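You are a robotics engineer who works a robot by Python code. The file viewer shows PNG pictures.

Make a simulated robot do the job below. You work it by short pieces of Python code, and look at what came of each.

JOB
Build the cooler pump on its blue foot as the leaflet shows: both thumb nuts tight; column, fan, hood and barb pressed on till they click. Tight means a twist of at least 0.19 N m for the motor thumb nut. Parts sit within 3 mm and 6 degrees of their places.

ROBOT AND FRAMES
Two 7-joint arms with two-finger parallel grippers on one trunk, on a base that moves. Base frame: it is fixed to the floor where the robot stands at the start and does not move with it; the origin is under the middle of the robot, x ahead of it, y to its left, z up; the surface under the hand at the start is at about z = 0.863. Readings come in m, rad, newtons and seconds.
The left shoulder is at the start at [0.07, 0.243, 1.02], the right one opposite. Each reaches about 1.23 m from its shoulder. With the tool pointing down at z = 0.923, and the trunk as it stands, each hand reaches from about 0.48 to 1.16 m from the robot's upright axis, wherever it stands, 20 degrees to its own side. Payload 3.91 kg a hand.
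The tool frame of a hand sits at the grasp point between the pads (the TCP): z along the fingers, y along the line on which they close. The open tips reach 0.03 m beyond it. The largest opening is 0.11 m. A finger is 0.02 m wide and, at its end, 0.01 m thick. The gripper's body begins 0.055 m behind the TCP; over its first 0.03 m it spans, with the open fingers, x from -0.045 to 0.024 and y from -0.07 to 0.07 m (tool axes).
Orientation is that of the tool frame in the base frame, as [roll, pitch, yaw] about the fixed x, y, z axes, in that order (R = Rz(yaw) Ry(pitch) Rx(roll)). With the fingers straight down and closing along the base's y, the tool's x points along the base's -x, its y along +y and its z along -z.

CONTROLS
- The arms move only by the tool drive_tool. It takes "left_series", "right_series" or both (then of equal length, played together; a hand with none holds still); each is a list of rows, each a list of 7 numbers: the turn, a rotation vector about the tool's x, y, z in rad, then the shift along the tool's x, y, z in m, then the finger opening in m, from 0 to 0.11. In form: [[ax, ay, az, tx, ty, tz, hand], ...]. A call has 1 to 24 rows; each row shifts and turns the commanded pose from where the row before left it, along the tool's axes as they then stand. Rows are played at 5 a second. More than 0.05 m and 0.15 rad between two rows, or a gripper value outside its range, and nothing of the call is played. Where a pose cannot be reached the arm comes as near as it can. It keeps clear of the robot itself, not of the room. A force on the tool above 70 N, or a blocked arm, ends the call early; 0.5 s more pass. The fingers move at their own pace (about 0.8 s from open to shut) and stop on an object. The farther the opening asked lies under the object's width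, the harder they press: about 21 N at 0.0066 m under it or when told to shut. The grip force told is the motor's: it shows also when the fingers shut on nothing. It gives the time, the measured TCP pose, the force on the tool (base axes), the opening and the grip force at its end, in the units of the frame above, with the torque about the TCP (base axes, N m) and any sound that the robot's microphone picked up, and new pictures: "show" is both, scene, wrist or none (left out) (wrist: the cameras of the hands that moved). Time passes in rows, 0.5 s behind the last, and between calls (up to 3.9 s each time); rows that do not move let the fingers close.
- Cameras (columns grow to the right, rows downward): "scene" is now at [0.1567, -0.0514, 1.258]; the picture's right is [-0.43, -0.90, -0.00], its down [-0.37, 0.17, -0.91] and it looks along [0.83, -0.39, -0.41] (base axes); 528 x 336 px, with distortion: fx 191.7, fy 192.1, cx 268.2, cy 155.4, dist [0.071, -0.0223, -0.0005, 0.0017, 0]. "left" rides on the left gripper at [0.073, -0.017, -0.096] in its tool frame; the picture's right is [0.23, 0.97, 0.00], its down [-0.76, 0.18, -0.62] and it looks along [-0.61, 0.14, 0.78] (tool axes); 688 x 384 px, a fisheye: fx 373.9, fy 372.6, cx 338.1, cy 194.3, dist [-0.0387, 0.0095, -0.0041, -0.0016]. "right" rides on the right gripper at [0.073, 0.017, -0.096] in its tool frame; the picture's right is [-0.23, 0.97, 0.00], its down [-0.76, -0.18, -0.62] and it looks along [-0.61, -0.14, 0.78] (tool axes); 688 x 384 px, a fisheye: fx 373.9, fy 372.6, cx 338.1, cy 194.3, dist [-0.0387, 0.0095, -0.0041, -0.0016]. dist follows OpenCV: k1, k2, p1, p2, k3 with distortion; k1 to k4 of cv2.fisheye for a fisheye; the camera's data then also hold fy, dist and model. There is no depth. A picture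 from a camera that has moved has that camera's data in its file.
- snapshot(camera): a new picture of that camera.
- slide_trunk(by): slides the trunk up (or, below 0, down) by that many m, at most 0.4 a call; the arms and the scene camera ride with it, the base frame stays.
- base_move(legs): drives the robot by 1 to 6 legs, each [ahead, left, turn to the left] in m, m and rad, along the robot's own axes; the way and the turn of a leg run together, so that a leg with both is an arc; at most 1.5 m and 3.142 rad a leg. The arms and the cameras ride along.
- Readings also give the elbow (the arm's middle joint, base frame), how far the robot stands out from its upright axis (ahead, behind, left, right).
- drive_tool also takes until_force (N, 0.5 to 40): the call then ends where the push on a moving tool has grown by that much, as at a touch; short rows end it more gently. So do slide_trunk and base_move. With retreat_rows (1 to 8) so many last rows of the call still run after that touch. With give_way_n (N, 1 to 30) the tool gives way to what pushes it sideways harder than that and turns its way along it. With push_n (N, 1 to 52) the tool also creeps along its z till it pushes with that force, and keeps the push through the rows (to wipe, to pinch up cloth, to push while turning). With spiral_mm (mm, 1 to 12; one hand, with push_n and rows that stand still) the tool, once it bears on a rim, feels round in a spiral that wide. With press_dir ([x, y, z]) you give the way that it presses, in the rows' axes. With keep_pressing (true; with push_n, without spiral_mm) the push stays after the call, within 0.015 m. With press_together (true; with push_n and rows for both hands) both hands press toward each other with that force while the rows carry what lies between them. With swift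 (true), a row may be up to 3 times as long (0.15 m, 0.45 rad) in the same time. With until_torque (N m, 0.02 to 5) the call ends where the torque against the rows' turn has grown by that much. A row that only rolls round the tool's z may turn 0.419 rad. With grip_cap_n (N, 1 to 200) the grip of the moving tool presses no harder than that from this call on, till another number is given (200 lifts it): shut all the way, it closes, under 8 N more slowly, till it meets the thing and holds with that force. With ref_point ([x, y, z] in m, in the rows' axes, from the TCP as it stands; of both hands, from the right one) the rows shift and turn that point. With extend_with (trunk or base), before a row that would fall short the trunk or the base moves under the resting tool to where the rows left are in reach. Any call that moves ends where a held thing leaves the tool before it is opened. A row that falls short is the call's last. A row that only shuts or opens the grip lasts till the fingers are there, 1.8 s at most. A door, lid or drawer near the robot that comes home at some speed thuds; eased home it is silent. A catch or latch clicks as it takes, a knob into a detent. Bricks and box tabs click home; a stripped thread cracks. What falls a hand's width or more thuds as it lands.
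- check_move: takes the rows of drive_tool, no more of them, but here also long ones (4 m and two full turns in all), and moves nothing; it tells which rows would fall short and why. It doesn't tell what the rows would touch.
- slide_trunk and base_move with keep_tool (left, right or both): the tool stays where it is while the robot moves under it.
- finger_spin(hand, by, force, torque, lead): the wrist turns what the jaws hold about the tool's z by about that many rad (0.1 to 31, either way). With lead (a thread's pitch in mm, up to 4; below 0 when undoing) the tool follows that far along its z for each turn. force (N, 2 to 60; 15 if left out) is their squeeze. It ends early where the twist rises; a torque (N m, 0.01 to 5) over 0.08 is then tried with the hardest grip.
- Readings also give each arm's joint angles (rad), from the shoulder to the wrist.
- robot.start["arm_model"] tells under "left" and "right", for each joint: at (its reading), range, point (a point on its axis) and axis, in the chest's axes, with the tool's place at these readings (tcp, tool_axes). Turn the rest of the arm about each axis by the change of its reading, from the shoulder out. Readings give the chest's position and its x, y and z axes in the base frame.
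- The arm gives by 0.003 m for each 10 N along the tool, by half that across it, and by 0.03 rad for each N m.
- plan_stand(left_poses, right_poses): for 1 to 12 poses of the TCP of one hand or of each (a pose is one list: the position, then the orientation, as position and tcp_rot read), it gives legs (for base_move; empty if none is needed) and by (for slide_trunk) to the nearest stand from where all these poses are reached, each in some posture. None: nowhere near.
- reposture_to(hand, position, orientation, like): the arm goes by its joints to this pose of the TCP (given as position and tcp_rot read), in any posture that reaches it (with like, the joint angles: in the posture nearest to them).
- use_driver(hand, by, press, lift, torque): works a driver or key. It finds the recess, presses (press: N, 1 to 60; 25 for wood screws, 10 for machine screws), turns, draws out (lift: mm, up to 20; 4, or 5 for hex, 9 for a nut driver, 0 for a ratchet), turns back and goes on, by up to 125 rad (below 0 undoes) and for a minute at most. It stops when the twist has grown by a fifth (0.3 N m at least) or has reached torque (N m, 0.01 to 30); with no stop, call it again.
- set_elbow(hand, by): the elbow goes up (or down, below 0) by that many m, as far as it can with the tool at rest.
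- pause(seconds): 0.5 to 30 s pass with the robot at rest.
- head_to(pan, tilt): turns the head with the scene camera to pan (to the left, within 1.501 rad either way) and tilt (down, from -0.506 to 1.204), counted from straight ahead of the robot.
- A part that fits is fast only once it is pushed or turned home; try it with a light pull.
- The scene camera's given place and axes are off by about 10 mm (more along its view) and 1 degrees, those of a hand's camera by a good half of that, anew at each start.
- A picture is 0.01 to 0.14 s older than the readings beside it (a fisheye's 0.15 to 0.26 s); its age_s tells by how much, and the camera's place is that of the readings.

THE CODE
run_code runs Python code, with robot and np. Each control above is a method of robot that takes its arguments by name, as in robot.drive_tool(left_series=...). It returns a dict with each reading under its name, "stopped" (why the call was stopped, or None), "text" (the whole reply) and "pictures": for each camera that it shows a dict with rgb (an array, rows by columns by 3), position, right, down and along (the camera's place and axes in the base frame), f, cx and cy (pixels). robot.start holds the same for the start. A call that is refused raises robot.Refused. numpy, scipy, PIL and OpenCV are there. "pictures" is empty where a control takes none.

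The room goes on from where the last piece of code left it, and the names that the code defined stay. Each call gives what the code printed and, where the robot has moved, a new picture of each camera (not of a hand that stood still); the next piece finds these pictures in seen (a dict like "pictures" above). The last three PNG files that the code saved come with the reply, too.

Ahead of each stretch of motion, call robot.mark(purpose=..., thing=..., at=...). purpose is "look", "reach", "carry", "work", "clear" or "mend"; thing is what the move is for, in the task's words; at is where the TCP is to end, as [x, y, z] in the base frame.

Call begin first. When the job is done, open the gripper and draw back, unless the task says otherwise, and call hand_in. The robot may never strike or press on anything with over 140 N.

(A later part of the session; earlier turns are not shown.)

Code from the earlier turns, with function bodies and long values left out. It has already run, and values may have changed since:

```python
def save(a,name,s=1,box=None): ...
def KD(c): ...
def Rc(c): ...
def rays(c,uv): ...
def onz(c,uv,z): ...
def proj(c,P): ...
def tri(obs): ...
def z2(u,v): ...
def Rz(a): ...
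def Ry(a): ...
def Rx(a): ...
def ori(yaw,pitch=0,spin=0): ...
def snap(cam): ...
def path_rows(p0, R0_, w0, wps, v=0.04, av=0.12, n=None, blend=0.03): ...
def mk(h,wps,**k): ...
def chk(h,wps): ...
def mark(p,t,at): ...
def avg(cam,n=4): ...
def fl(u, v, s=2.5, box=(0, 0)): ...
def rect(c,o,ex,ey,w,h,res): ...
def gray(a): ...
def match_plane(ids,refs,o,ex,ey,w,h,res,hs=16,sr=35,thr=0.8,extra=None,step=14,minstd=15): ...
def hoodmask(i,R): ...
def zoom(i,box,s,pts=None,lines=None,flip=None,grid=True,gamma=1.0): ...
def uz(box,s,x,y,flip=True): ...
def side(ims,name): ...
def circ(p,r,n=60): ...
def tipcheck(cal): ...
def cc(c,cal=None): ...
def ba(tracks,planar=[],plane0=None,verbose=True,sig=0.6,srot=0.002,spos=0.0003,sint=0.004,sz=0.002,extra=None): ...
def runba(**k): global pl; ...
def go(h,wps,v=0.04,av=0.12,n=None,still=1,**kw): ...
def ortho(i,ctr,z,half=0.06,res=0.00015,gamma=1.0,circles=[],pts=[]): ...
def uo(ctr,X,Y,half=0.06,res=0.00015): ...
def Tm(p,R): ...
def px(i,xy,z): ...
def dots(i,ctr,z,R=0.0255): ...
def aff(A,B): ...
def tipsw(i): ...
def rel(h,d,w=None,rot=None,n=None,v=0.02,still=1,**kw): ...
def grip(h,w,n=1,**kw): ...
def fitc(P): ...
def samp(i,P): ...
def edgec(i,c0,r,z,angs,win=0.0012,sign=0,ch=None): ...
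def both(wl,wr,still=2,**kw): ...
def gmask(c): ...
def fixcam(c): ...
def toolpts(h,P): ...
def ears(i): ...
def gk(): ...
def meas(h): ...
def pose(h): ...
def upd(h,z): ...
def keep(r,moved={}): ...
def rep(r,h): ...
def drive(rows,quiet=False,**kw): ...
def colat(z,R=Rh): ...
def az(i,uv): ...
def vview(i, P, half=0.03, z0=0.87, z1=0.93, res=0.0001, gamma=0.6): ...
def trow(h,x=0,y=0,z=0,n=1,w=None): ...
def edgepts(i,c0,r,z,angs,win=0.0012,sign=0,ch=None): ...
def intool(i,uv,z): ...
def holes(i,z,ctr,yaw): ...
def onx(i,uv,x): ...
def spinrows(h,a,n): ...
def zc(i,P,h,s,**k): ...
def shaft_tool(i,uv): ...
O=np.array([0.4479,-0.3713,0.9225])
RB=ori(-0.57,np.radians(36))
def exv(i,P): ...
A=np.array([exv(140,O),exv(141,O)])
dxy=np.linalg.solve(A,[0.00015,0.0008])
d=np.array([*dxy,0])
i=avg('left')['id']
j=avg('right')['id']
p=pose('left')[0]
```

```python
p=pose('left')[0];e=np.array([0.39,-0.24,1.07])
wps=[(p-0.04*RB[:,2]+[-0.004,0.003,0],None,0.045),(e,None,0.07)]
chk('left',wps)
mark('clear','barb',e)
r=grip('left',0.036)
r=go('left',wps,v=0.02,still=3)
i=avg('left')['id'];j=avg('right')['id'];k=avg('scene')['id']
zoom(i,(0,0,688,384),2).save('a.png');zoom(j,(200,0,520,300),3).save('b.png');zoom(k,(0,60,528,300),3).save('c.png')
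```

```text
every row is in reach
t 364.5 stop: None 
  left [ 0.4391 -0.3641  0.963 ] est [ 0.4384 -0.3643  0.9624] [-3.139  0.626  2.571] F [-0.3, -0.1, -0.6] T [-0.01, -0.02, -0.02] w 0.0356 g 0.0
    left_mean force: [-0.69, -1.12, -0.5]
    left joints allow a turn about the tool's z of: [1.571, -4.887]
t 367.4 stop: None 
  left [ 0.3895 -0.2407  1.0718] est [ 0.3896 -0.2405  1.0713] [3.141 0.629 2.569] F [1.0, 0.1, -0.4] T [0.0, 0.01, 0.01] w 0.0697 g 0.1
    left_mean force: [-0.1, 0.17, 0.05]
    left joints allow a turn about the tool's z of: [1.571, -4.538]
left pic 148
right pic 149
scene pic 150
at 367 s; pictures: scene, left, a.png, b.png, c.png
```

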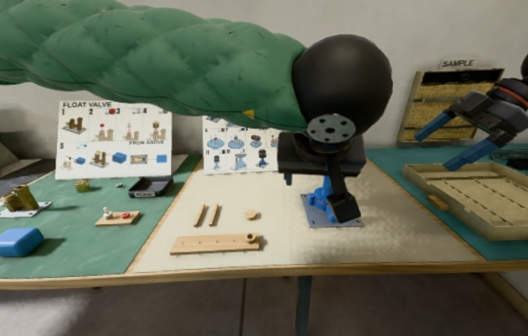

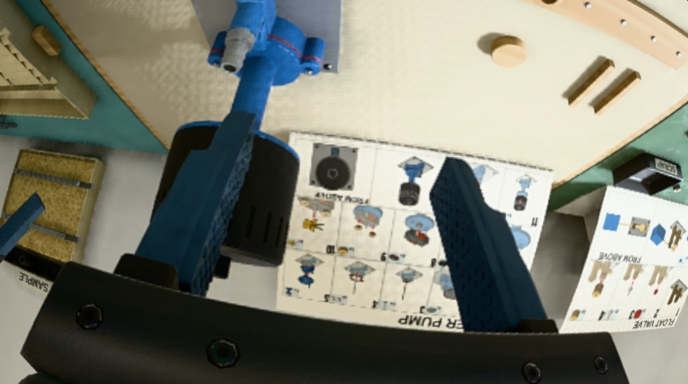

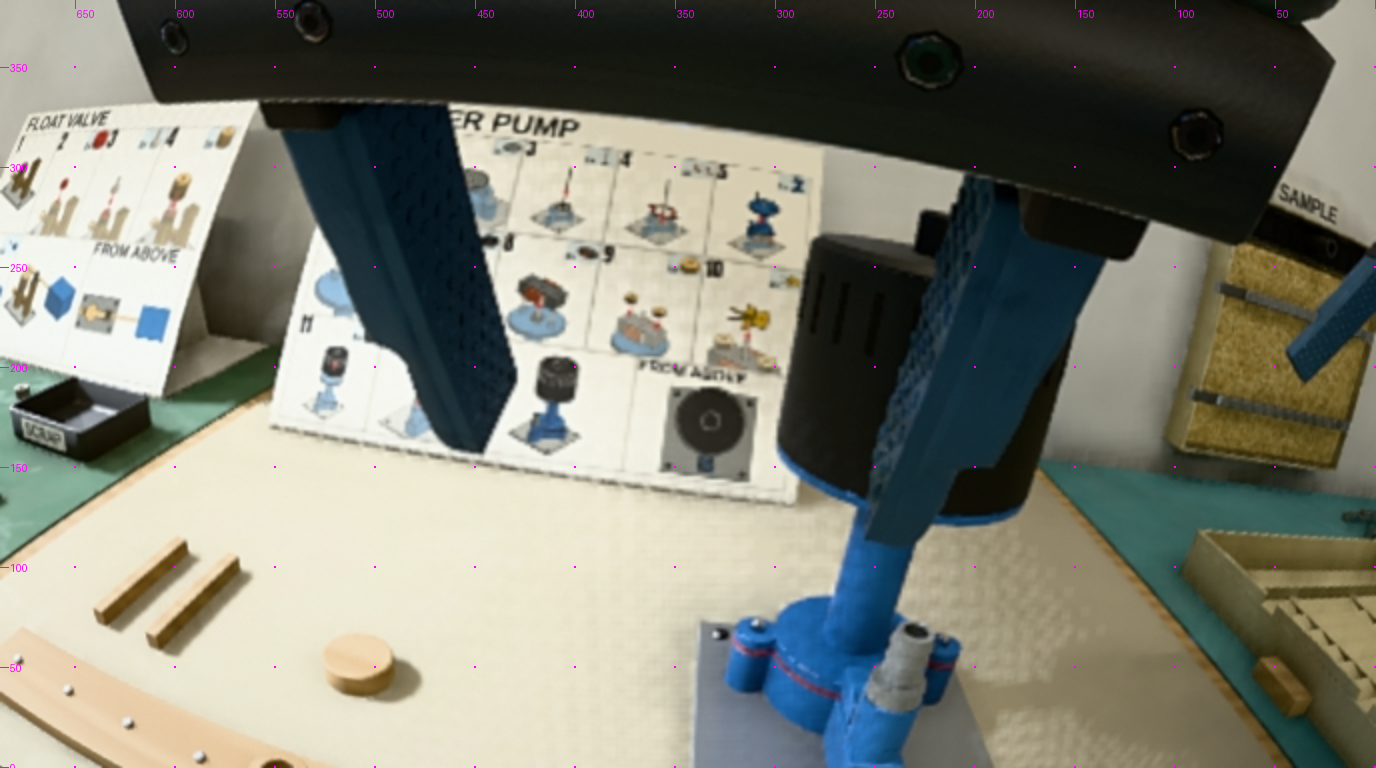

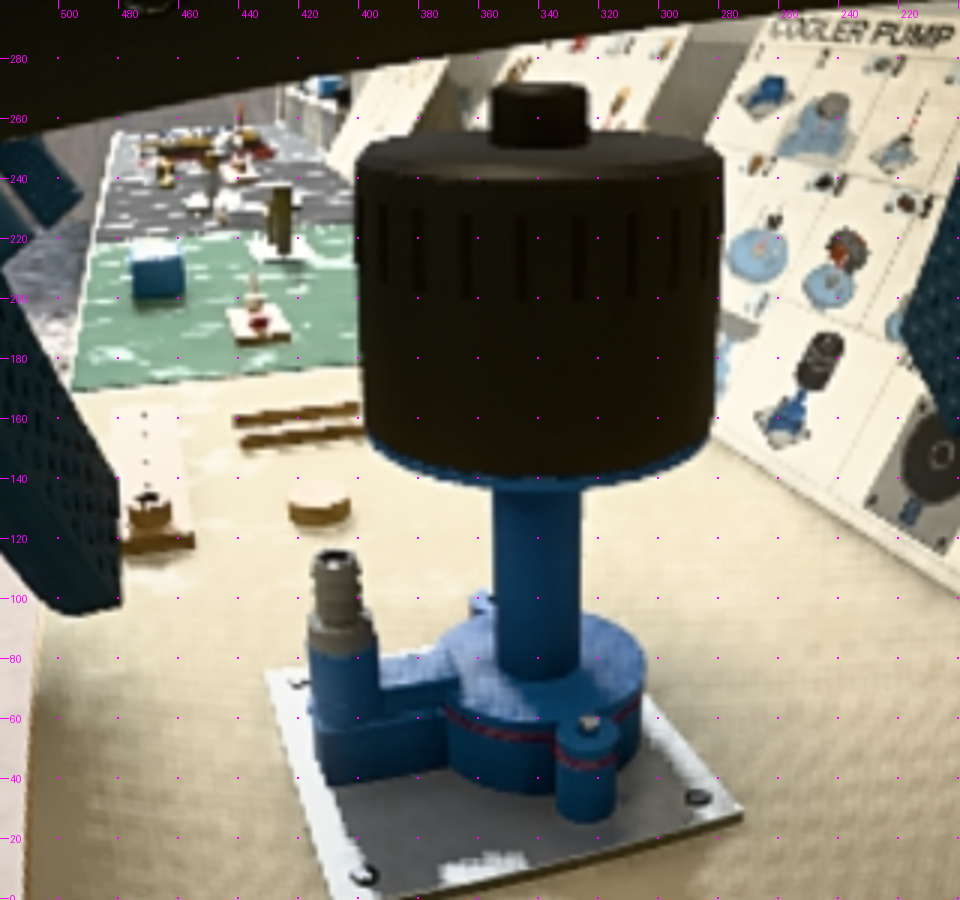

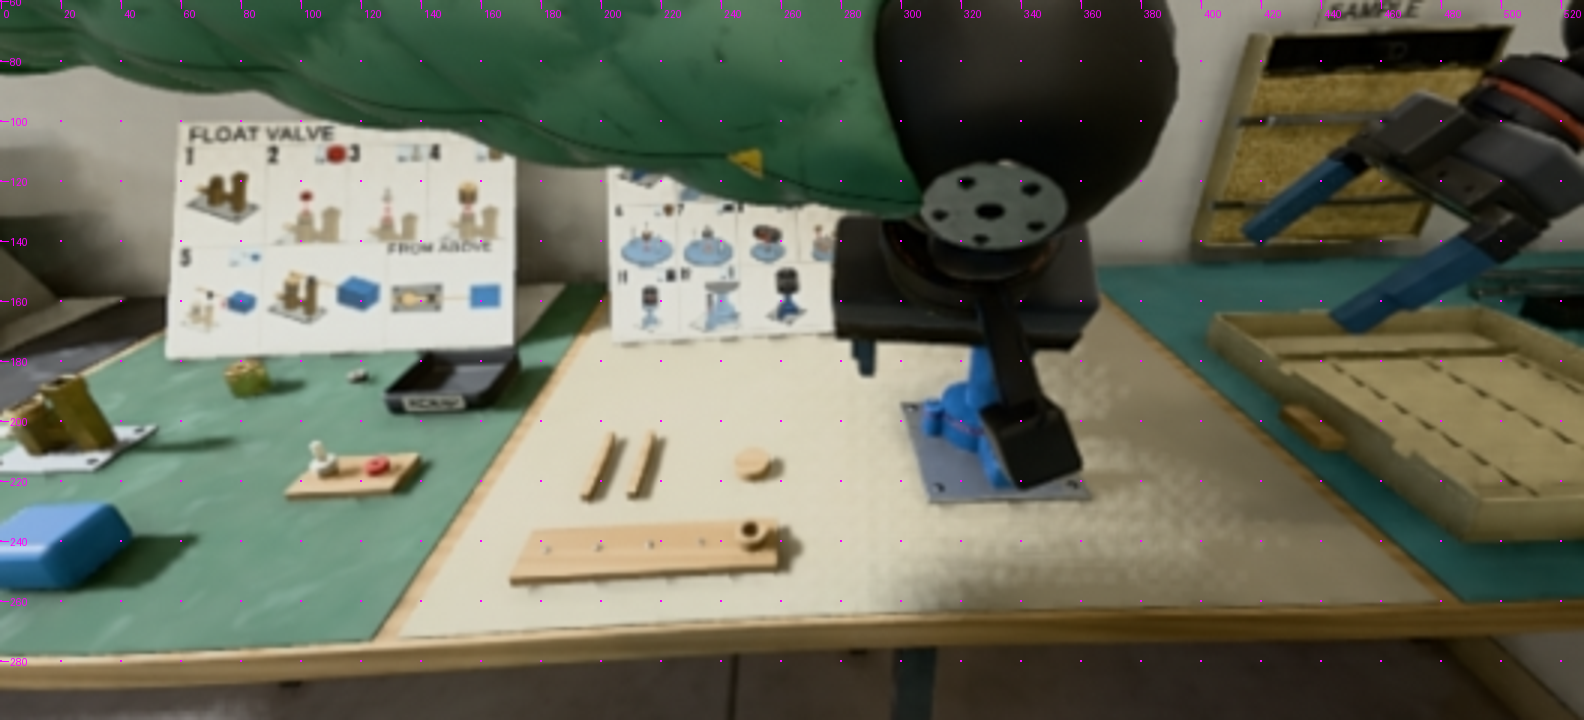

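Request:
hand_in()

```text
Handed in.
```

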